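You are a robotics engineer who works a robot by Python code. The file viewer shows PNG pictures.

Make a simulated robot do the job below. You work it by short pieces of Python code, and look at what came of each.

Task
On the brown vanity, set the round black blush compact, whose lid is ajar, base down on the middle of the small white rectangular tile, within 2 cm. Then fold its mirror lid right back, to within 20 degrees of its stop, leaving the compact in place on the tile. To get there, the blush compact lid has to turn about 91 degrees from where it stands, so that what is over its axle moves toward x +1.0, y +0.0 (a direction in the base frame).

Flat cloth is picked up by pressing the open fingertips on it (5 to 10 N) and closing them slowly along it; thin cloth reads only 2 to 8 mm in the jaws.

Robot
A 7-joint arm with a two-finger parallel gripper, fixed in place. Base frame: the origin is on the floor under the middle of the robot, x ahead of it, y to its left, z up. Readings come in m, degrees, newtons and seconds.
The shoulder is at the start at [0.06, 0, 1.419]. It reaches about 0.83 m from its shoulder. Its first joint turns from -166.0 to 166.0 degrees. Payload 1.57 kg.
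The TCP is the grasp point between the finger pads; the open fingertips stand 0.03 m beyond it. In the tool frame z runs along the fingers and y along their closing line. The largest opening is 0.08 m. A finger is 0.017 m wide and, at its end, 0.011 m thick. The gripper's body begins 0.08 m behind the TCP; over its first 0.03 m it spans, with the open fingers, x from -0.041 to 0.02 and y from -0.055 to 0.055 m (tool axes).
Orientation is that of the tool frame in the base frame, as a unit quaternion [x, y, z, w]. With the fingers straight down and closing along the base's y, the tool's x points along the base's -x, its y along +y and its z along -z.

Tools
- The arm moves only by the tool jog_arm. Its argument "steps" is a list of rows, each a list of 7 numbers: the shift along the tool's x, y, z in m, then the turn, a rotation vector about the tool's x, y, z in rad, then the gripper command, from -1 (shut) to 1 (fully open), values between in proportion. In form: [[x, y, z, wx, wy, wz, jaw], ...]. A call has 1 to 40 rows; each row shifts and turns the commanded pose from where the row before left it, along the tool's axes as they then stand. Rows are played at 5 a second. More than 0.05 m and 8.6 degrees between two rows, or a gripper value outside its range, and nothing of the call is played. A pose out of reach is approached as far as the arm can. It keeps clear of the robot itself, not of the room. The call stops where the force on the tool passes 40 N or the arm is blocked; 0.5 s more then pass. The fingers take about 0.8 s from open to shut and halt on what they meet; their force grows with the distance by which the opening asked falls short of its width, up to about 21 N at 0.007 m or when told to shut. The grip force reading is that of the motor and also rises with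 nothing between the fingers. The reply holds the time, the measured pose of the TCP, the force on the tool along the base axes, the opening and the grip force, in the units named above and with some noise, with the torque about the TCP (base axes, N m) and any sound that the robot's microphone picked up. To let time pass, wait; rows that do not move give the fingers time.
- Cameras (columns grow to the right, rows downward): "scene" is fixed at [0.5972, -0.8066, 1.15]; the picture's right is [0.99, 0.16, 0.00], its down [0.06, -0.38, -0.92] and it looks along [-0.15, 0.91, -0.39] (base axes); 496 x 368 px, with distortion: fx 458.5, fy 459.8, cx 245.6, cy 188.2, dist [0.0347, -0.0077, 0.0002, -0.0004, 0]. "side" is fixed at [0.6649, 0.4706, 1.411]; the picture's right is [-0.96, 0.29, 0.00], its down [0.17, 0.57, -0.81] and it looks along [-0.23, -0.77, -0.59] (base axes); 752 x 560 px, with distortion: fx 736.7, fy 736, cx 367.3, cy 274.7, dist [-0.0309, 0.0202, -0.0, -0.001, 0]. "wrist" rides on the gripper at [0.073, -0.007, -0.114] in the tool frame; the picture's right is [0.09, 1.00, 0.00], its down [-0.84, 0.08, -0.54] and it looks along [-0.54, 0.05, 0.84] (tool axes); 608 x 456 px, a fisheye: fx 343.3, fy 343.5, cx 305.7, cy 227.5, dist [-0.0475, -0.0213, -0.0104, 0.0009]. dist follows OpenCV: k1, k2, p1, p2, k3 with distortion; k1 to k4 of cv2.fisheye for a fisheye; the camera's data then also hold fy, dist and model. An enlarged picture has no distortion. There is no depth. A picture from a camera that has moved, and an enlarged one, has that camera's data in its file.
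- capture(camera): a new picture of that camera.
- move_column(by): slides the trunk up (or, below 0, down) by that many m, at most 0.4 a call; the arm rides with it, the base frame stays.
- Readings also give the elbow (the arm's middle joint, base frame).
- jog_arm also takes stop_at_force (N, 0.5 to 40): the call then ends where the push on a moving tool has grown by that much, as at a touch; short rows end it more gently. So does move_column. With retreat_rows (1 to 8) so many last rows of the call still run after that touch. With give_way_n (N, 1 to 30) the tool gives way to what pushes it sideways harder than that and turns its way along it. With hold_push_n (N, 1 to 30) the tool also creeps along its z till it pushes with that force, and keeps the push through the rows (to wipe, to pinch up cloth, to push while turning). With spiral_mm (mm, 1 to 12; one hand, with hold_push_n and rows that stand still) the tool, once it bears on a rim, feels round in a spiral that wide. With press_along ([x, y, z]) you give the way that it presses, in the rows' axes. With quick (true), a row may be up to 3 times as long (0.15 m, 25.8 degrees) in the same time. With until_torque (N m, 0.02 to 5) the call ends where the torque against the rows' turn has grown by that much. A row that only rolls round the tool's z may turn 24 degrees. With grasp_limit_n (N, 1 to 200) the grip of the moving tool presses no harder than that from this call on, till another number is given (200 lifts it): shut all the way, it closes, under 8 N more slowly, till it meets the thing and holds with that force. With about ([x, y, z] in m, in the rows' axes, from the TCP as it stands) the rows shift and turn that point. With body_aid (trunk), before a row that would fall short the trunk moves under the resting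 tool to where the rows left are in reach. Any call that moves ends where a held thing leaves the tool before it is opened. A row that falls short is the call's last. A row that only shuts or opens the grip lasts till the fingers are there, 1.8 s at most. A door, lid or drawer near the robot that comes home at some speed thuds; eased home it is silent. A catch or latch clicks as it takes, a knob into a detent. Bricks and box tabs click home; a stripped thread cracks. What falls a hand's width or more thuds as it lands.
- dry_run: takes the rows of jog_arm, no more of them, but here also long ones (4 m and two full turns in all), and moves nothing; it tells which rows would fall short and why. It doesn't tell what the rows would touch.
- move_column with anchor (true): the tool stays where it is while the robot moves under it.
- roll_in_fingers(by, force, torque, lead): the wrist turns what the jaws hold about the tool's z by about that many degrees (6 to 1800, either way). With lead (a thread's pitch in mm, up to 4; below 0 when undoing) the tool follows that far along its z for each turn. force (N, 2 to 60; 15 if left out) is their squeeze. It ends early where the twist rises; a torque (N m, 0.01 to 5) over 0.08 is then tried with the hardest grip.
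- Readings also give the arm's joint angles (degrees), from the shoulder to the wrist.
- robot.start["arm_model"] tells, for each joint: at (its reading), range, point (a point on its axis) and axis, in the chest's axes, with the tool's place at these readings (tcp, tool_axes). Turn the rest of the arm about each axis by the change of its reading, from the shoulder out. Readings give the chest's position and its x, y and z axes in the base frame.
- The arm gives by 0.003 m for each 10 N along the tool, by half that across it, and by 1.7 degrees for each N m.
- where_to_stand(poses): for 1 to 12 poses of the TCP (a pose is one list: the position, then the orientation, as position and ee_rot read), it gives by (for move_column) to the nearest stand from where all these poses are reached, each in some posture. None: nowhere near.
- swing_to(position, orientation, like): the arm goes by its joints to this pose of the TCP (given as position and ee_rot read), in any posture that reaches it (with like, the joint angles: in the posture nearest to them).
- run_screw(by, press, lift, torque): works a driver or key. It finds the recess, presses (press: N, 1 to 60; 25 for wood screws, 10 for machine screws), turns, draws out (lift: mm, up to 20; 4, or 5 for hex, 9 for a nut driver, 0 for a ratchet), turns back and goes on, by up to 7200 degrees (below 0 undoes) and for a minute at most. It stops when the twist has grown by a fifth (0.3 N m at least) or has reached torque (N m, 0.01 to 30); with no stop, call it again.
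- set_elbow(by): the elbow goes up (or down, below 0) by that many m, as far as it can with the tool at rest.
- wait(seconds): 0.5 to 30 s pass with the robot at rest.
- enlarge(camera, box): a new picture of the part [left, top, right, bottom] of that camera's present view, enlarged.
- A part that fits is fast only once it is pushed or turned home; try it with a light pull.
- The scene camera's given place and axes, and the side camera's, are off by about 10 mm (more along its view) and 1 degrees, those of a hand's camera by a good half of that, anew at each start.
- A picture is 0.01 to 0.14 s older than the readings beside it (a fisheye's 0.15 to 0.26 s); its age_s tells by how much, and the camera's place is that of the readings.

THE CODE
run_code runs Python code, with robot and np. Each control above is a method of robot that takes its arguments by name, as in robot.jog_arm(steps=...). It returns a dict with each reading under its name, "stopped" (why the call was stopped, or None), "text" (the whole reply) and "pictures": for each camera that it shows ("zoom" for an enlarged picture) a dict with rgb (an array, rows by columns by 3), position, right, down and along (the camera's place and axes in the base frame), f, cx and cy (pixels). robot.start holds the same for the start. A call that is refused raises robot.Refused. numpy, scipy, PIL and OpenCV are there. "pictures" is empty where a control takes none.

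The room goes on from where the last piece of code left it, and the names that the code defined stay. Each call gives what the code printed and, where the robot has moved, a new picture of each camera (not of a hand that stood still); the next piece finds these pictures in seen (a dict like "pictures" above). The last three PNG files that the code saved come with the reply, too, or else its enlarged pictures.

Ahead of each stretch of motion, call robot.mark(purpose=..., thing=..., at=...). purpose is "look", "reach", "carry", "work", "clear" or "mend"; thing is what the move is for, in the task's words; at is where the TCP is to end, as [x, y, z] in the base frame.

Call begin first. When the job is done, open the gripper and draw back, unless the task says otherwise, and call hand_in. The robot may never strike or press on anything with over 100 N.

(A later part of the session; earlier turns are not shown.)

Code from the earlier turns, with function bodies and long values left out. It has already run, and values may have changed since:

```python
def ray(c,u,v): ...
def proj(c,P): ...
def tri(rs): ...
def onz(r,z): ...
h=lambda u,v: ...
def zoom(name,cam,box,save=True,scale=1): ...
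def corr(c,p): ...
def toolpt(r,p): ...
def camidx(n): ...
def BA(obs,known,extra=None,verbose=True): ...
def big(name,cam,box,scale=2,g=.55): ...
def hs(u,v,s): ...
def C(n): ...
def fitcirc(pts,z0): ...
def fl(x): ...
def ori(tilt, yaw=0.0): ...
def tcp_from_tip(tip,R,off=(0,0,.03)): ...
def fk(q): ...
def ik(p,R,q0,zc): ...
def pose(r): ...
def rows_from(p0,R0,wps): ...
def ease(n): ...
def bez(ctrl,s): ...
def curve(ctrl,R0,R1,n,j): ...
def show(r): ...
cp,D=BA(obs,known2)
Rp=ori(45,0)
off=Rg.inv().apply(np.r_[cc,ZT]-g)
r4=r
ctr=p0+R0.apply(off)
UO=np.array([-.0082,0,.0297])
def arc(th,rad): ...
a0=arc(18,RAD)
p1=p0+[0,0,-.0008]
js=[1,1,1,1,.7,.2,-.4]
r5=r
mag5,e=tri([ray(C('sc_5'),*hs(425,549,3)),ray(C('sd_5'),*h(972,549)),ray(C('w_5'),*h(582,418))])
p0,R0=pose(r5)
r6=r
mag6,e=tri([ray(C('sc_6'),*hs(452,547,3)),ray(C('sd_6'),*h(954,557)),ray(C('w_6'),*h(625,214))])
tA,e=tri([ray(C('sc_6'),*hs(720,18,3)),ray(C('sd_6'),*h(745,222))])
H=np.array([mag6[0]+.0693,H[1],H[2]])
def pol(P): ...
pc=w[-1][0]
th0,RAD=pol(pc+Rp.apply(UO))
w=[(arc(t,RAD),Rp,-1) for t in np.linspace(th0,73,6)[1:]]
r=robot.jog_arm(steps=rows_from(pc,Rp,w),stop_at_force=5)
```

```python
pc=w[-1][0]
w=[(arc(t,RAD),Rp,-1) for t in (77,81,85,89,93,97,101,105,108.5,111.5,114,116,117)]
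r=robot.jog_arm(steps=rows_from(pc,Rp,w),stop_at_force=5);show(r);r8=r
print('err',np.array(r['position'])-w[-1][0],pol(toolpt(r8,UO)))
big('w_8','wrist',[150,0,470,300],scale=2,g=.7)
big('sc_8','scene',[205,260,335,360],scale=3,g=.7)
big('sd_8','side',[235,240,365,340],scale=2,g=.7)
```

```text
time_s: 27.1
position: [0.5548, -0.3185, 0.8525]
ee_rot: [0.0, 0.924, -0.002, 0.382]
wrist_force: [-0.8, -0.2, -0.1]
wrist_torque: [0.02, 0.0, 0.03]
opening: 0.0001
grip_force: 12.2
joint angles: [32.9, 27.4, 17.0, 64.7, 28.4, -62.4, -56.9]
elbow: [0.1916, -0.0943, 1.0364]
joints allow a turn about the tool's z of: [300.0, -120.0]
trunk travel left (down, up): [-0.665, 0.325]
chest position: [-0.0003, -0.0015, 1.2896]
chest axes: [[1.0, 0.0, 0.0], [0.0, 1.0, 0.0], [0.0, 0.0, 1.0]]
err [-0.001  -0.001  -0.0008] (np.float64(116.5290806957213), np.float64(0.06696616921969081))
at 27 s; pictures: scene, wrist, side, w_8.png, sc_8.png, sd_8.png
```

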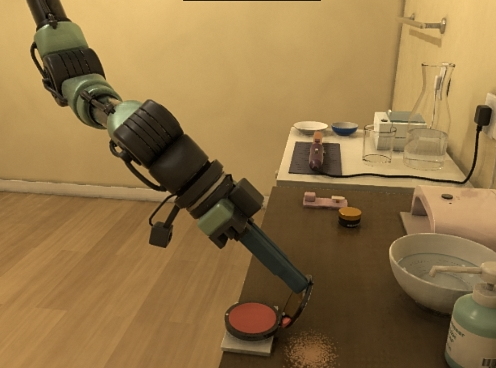

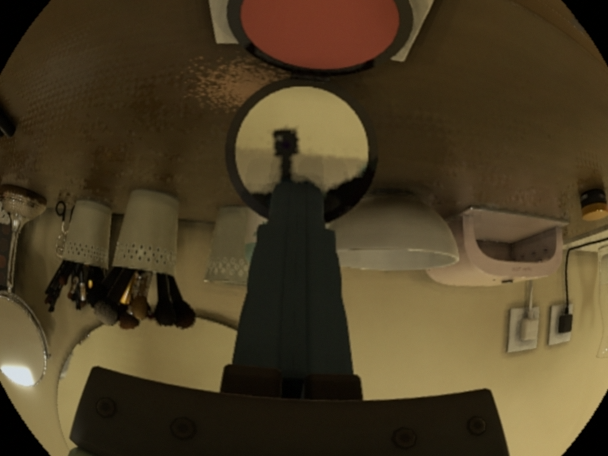

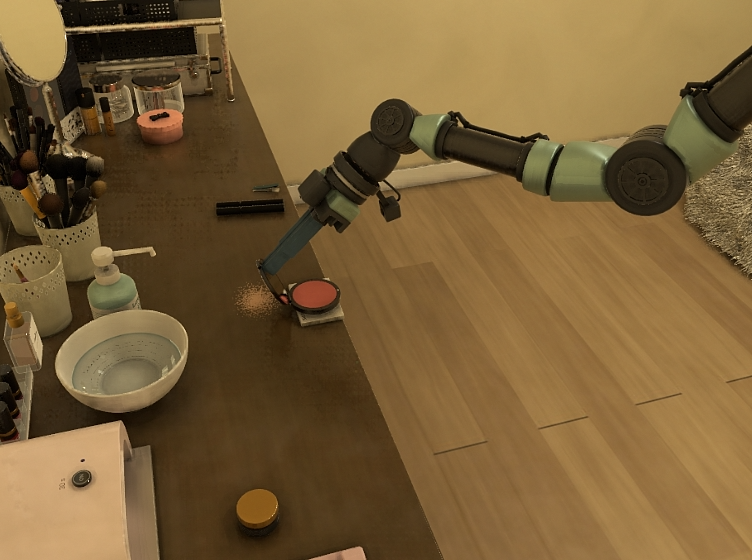

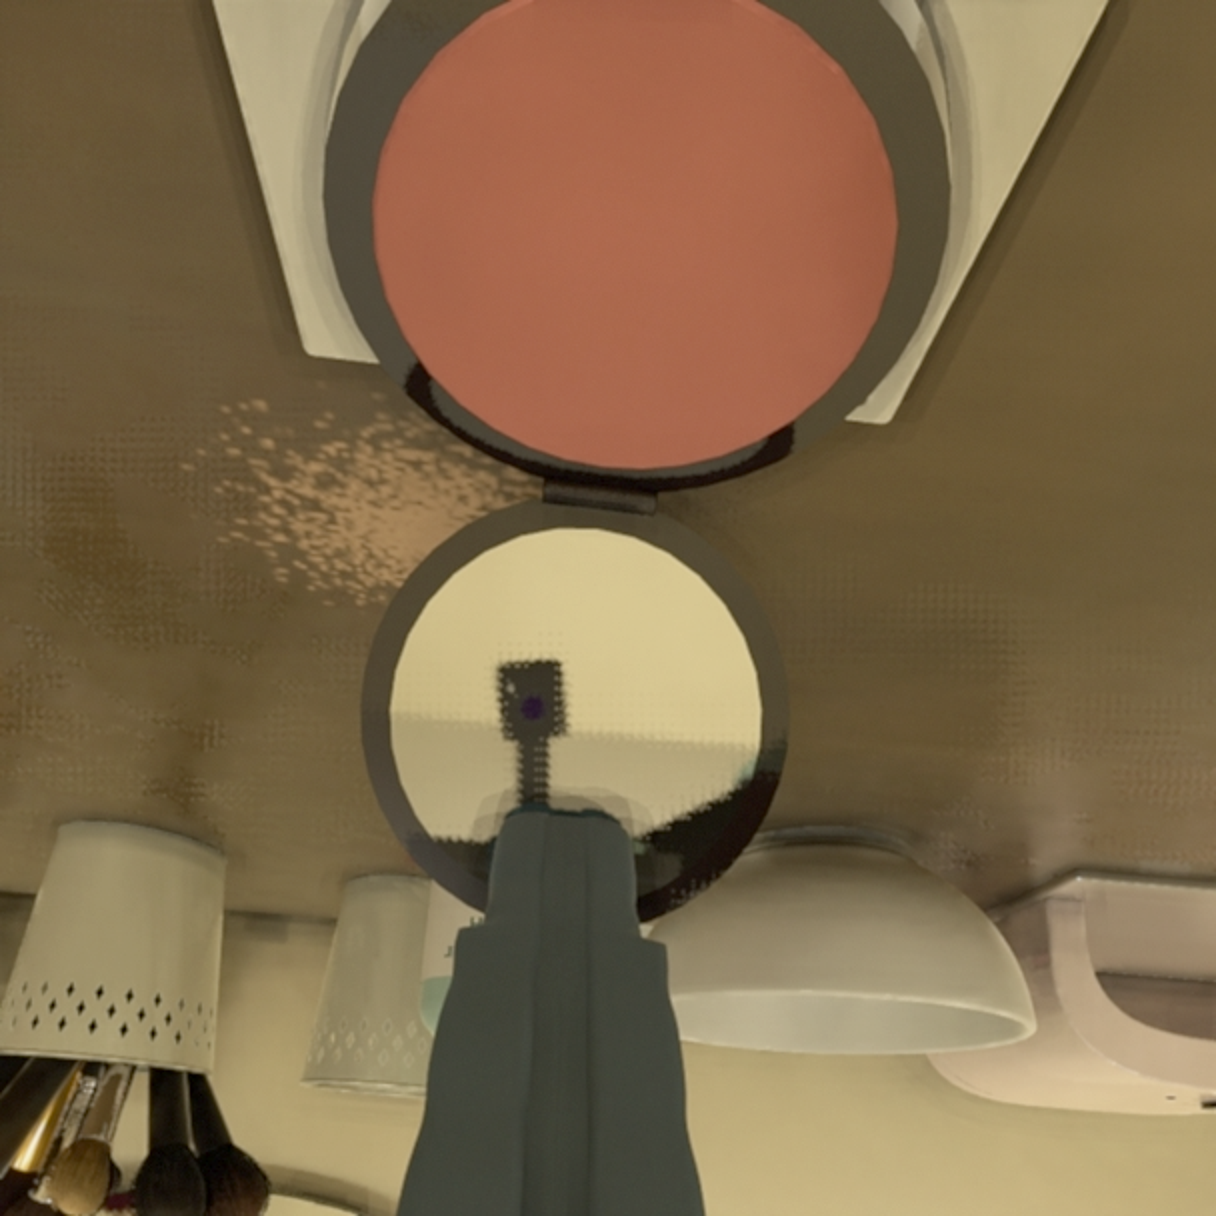

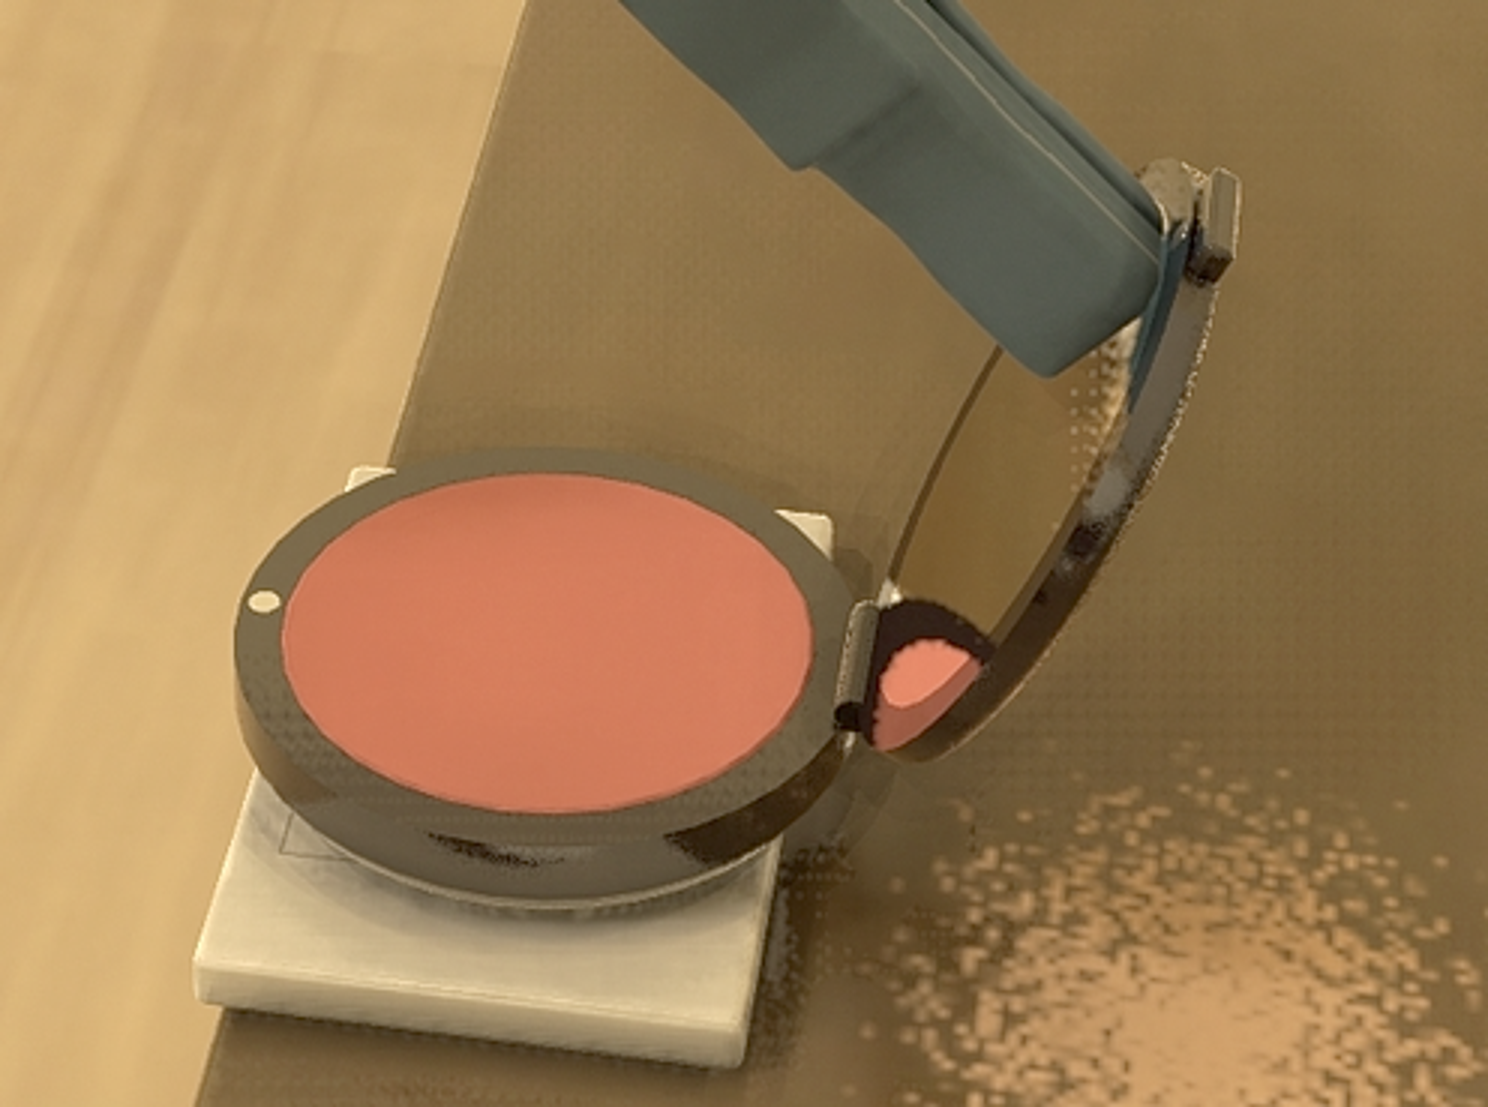

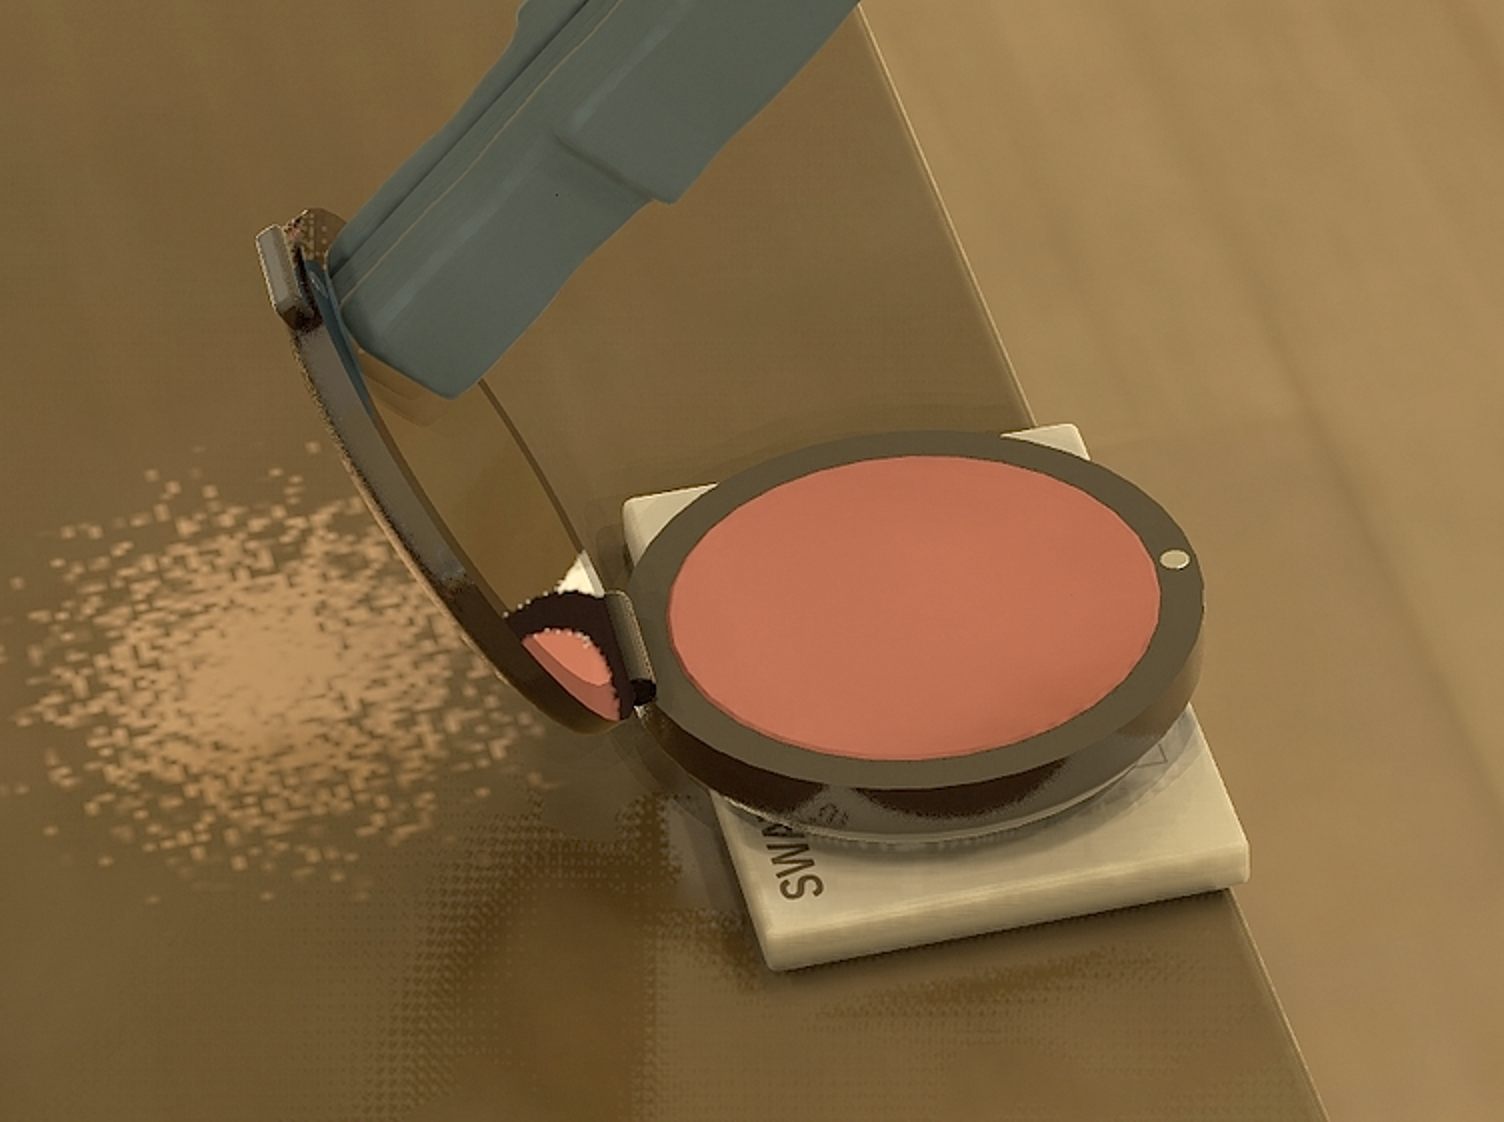

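```python
m8,e=tri([ray(C('sc_8'),*hs(264,601,3)),ray(C('sd_8'),*h(1175,559))]);print('mag',m8,e)
tA,e=tri([ray(C('sc_8'),*hs(1240,176,3)),ray(C('sd_8'),*h(276,312))]);print('tab',tA,e,pol(tA))
Hs=H.copy();H=np.array([.6775,-.16,.7702]);print('tab at start',pol(D['tabA']));H=Hs
pan8={'sc_8':[hs(*p,3) for p in [(283,635),(545,473),(812,645),(560,813),(380,510),(740,530),(740,760),(370,760)]],
'sd_8':[h(*p) for p in [(668,620),(930,456),(1161,595),(900,759)]]}
x,sd=fitcirc(pan8,.777);print('base',x,sd)
tc=np.mean([D[k] for k in('t00','t01','t10','t11')],0);print('tile',tc,'offset',x[:2]-tc[:2])
```

```text
mag [ 0.4823 -0.3164  0.7765] [np.float64(0.1), np.float64(0.1)]
tab [ 0.5898 -0.3103  0.8414] [np.float64(0.2), np.float64(0.2)] (np.float64(120.75447513363567), np.float64(0.07449330228109946))
tab at start (np.float64(31.724276512892963), np.float64(0.07489909278967502))
base [ 0.5154 -0.3169  0.7765  0.0302] 0.00025976908801096947
tile [ 0.514  -0.318   0.7648] offset [0.0014 0.0011]
at 27 s; pictures: none, as the robot has not moved
```

```python
pc=w[-1][0]
end=pc+Rp.apply([0,0,-.13])
robot.mark(purpose='clear',thing='blush compact lid',at=[float(x) for x in end])
w=curve([pc,end],Rp,Rp,9,-1)
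js=[-1,-1,-.6,0,.6,1,1,1,1]
w=[(P,Q,j) for (P,Q,_),j in zip(w,js)]
r=robot.jog_arm(steps=rows_from(pc,Rp,w));show(r)
big('sc_9','scene',[205,260,335,360],scale=3,g=.7)
big('sd_9','side',[235,240,365,340],scale=2,g=.7)
```

```text
time_s: 29.4
position: [0.4618, -0.3177, 0.9453]
ee_rot: [0.0, 0.924, -0.002, 0.381]
wrist_force: [-0.4, 1.0, -0.5]
wrist_torque: [-0.01, -0.01, 0.01]
opening: 0.0798
grip_force: 0.1
joint angles: [36.6, 17.1, 19.3, 97.6, 30.3, -86.2, -50.8]
elbow: [0.1456, -0.0749, 1.0102]
joints allow a turn about the tool's z of: [310.0, -120.0]
trunk travel left (down, up): [-0.665, 0.325]
chest position: [-0.0003, -0.0015, 1.2896]
chest axes: [[1.0, 0.0, 0.0], [0.0, 1.0, 0.0], [0.0, 0.0, 1.0]]
at 29 s; pictures: scene, wrist, side, sc_9.png, sd_9.png
```

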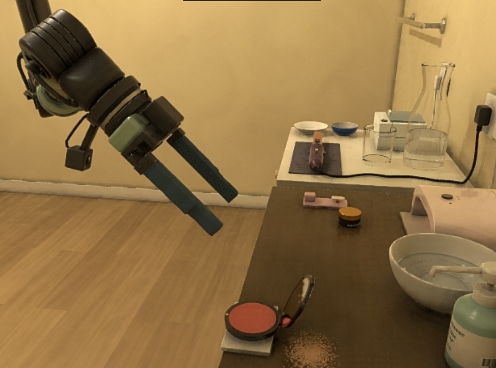

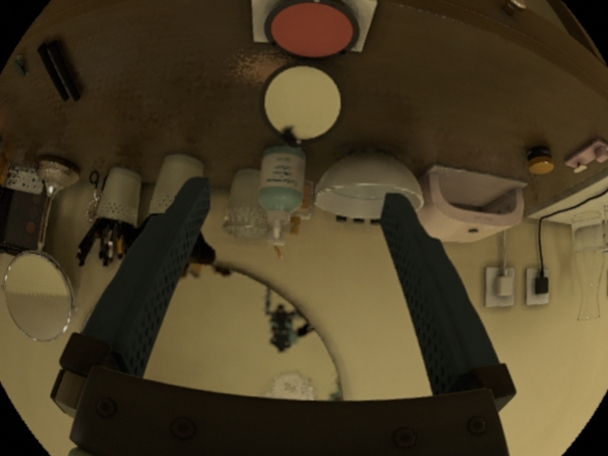

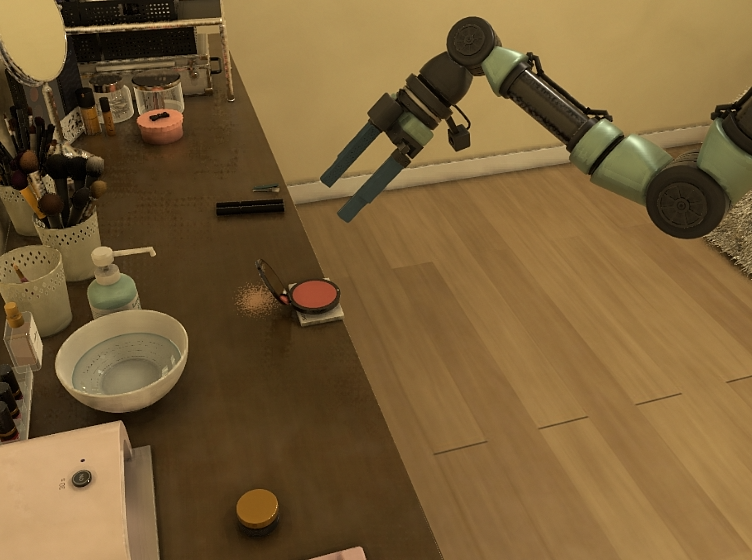

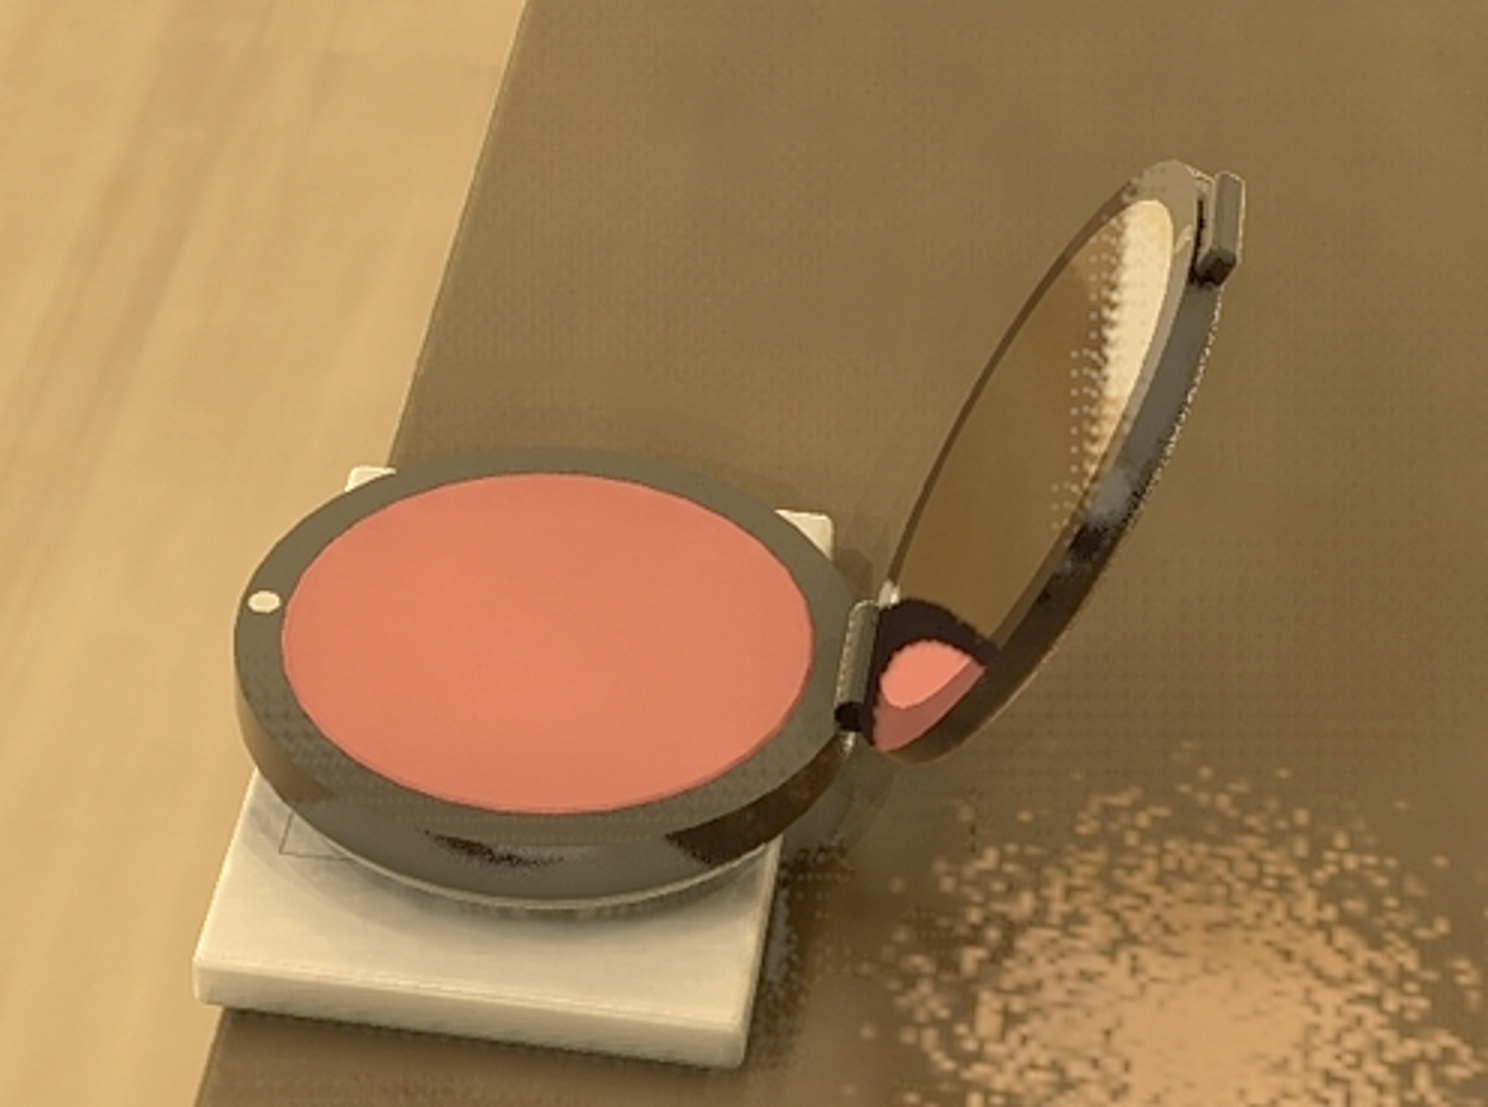

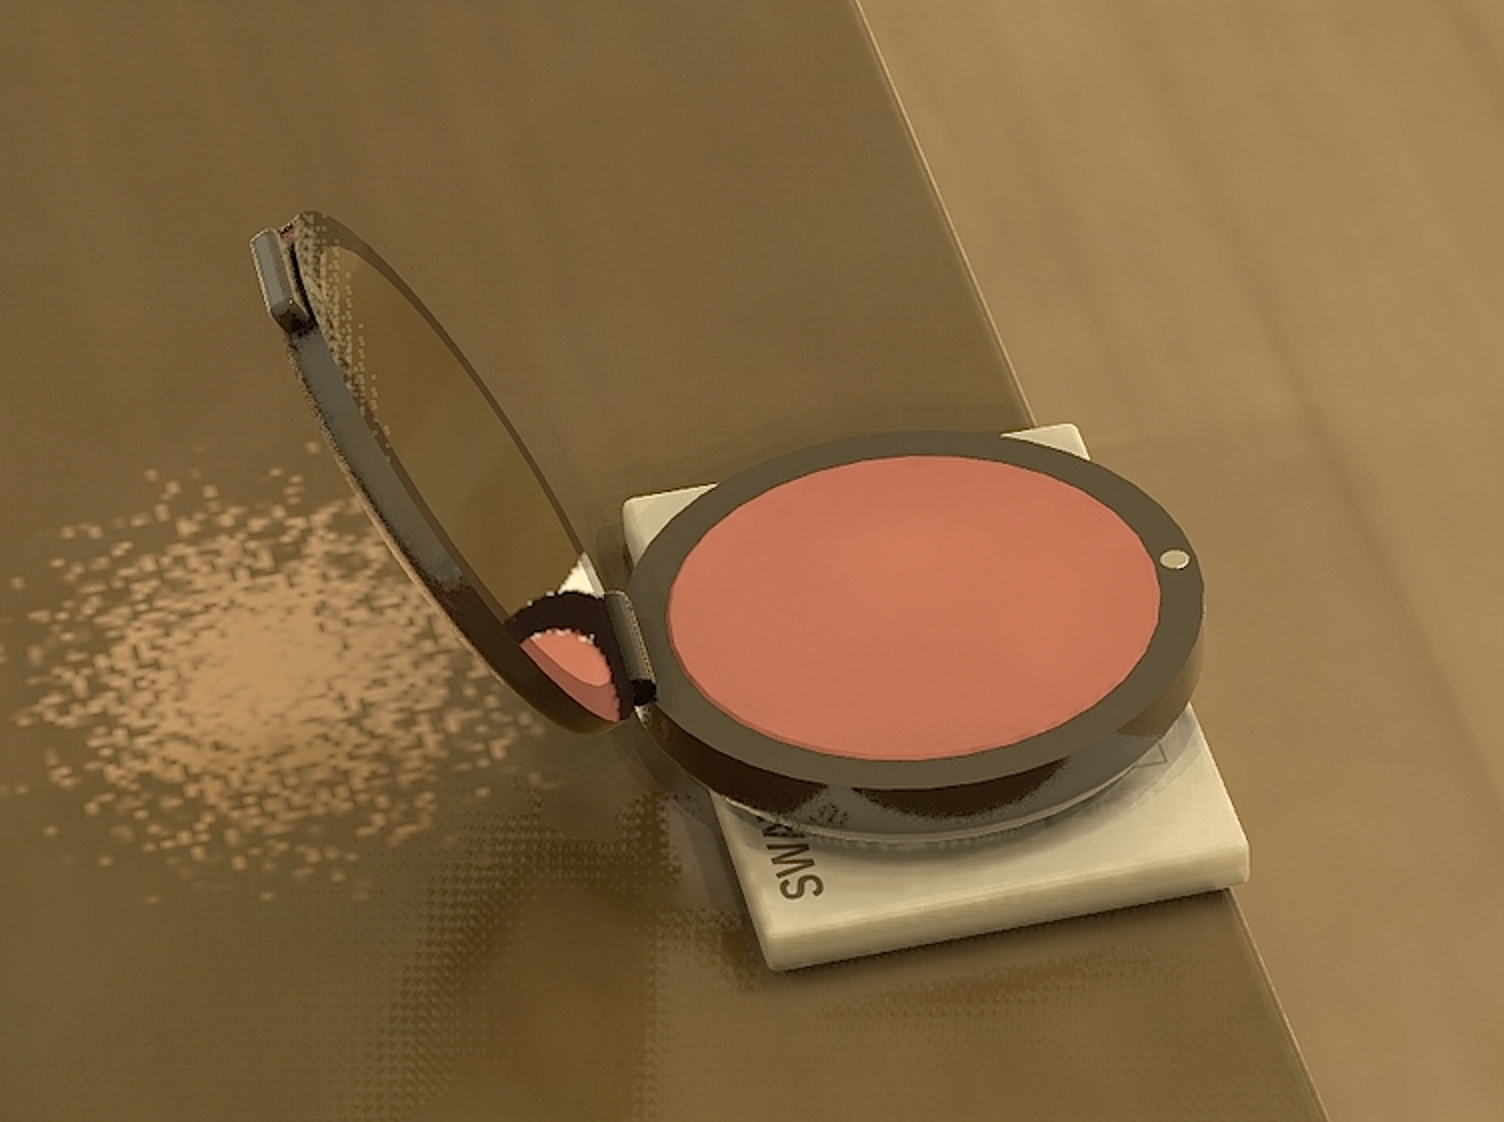

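Request:
hand_in()

```text
Handed in.
```

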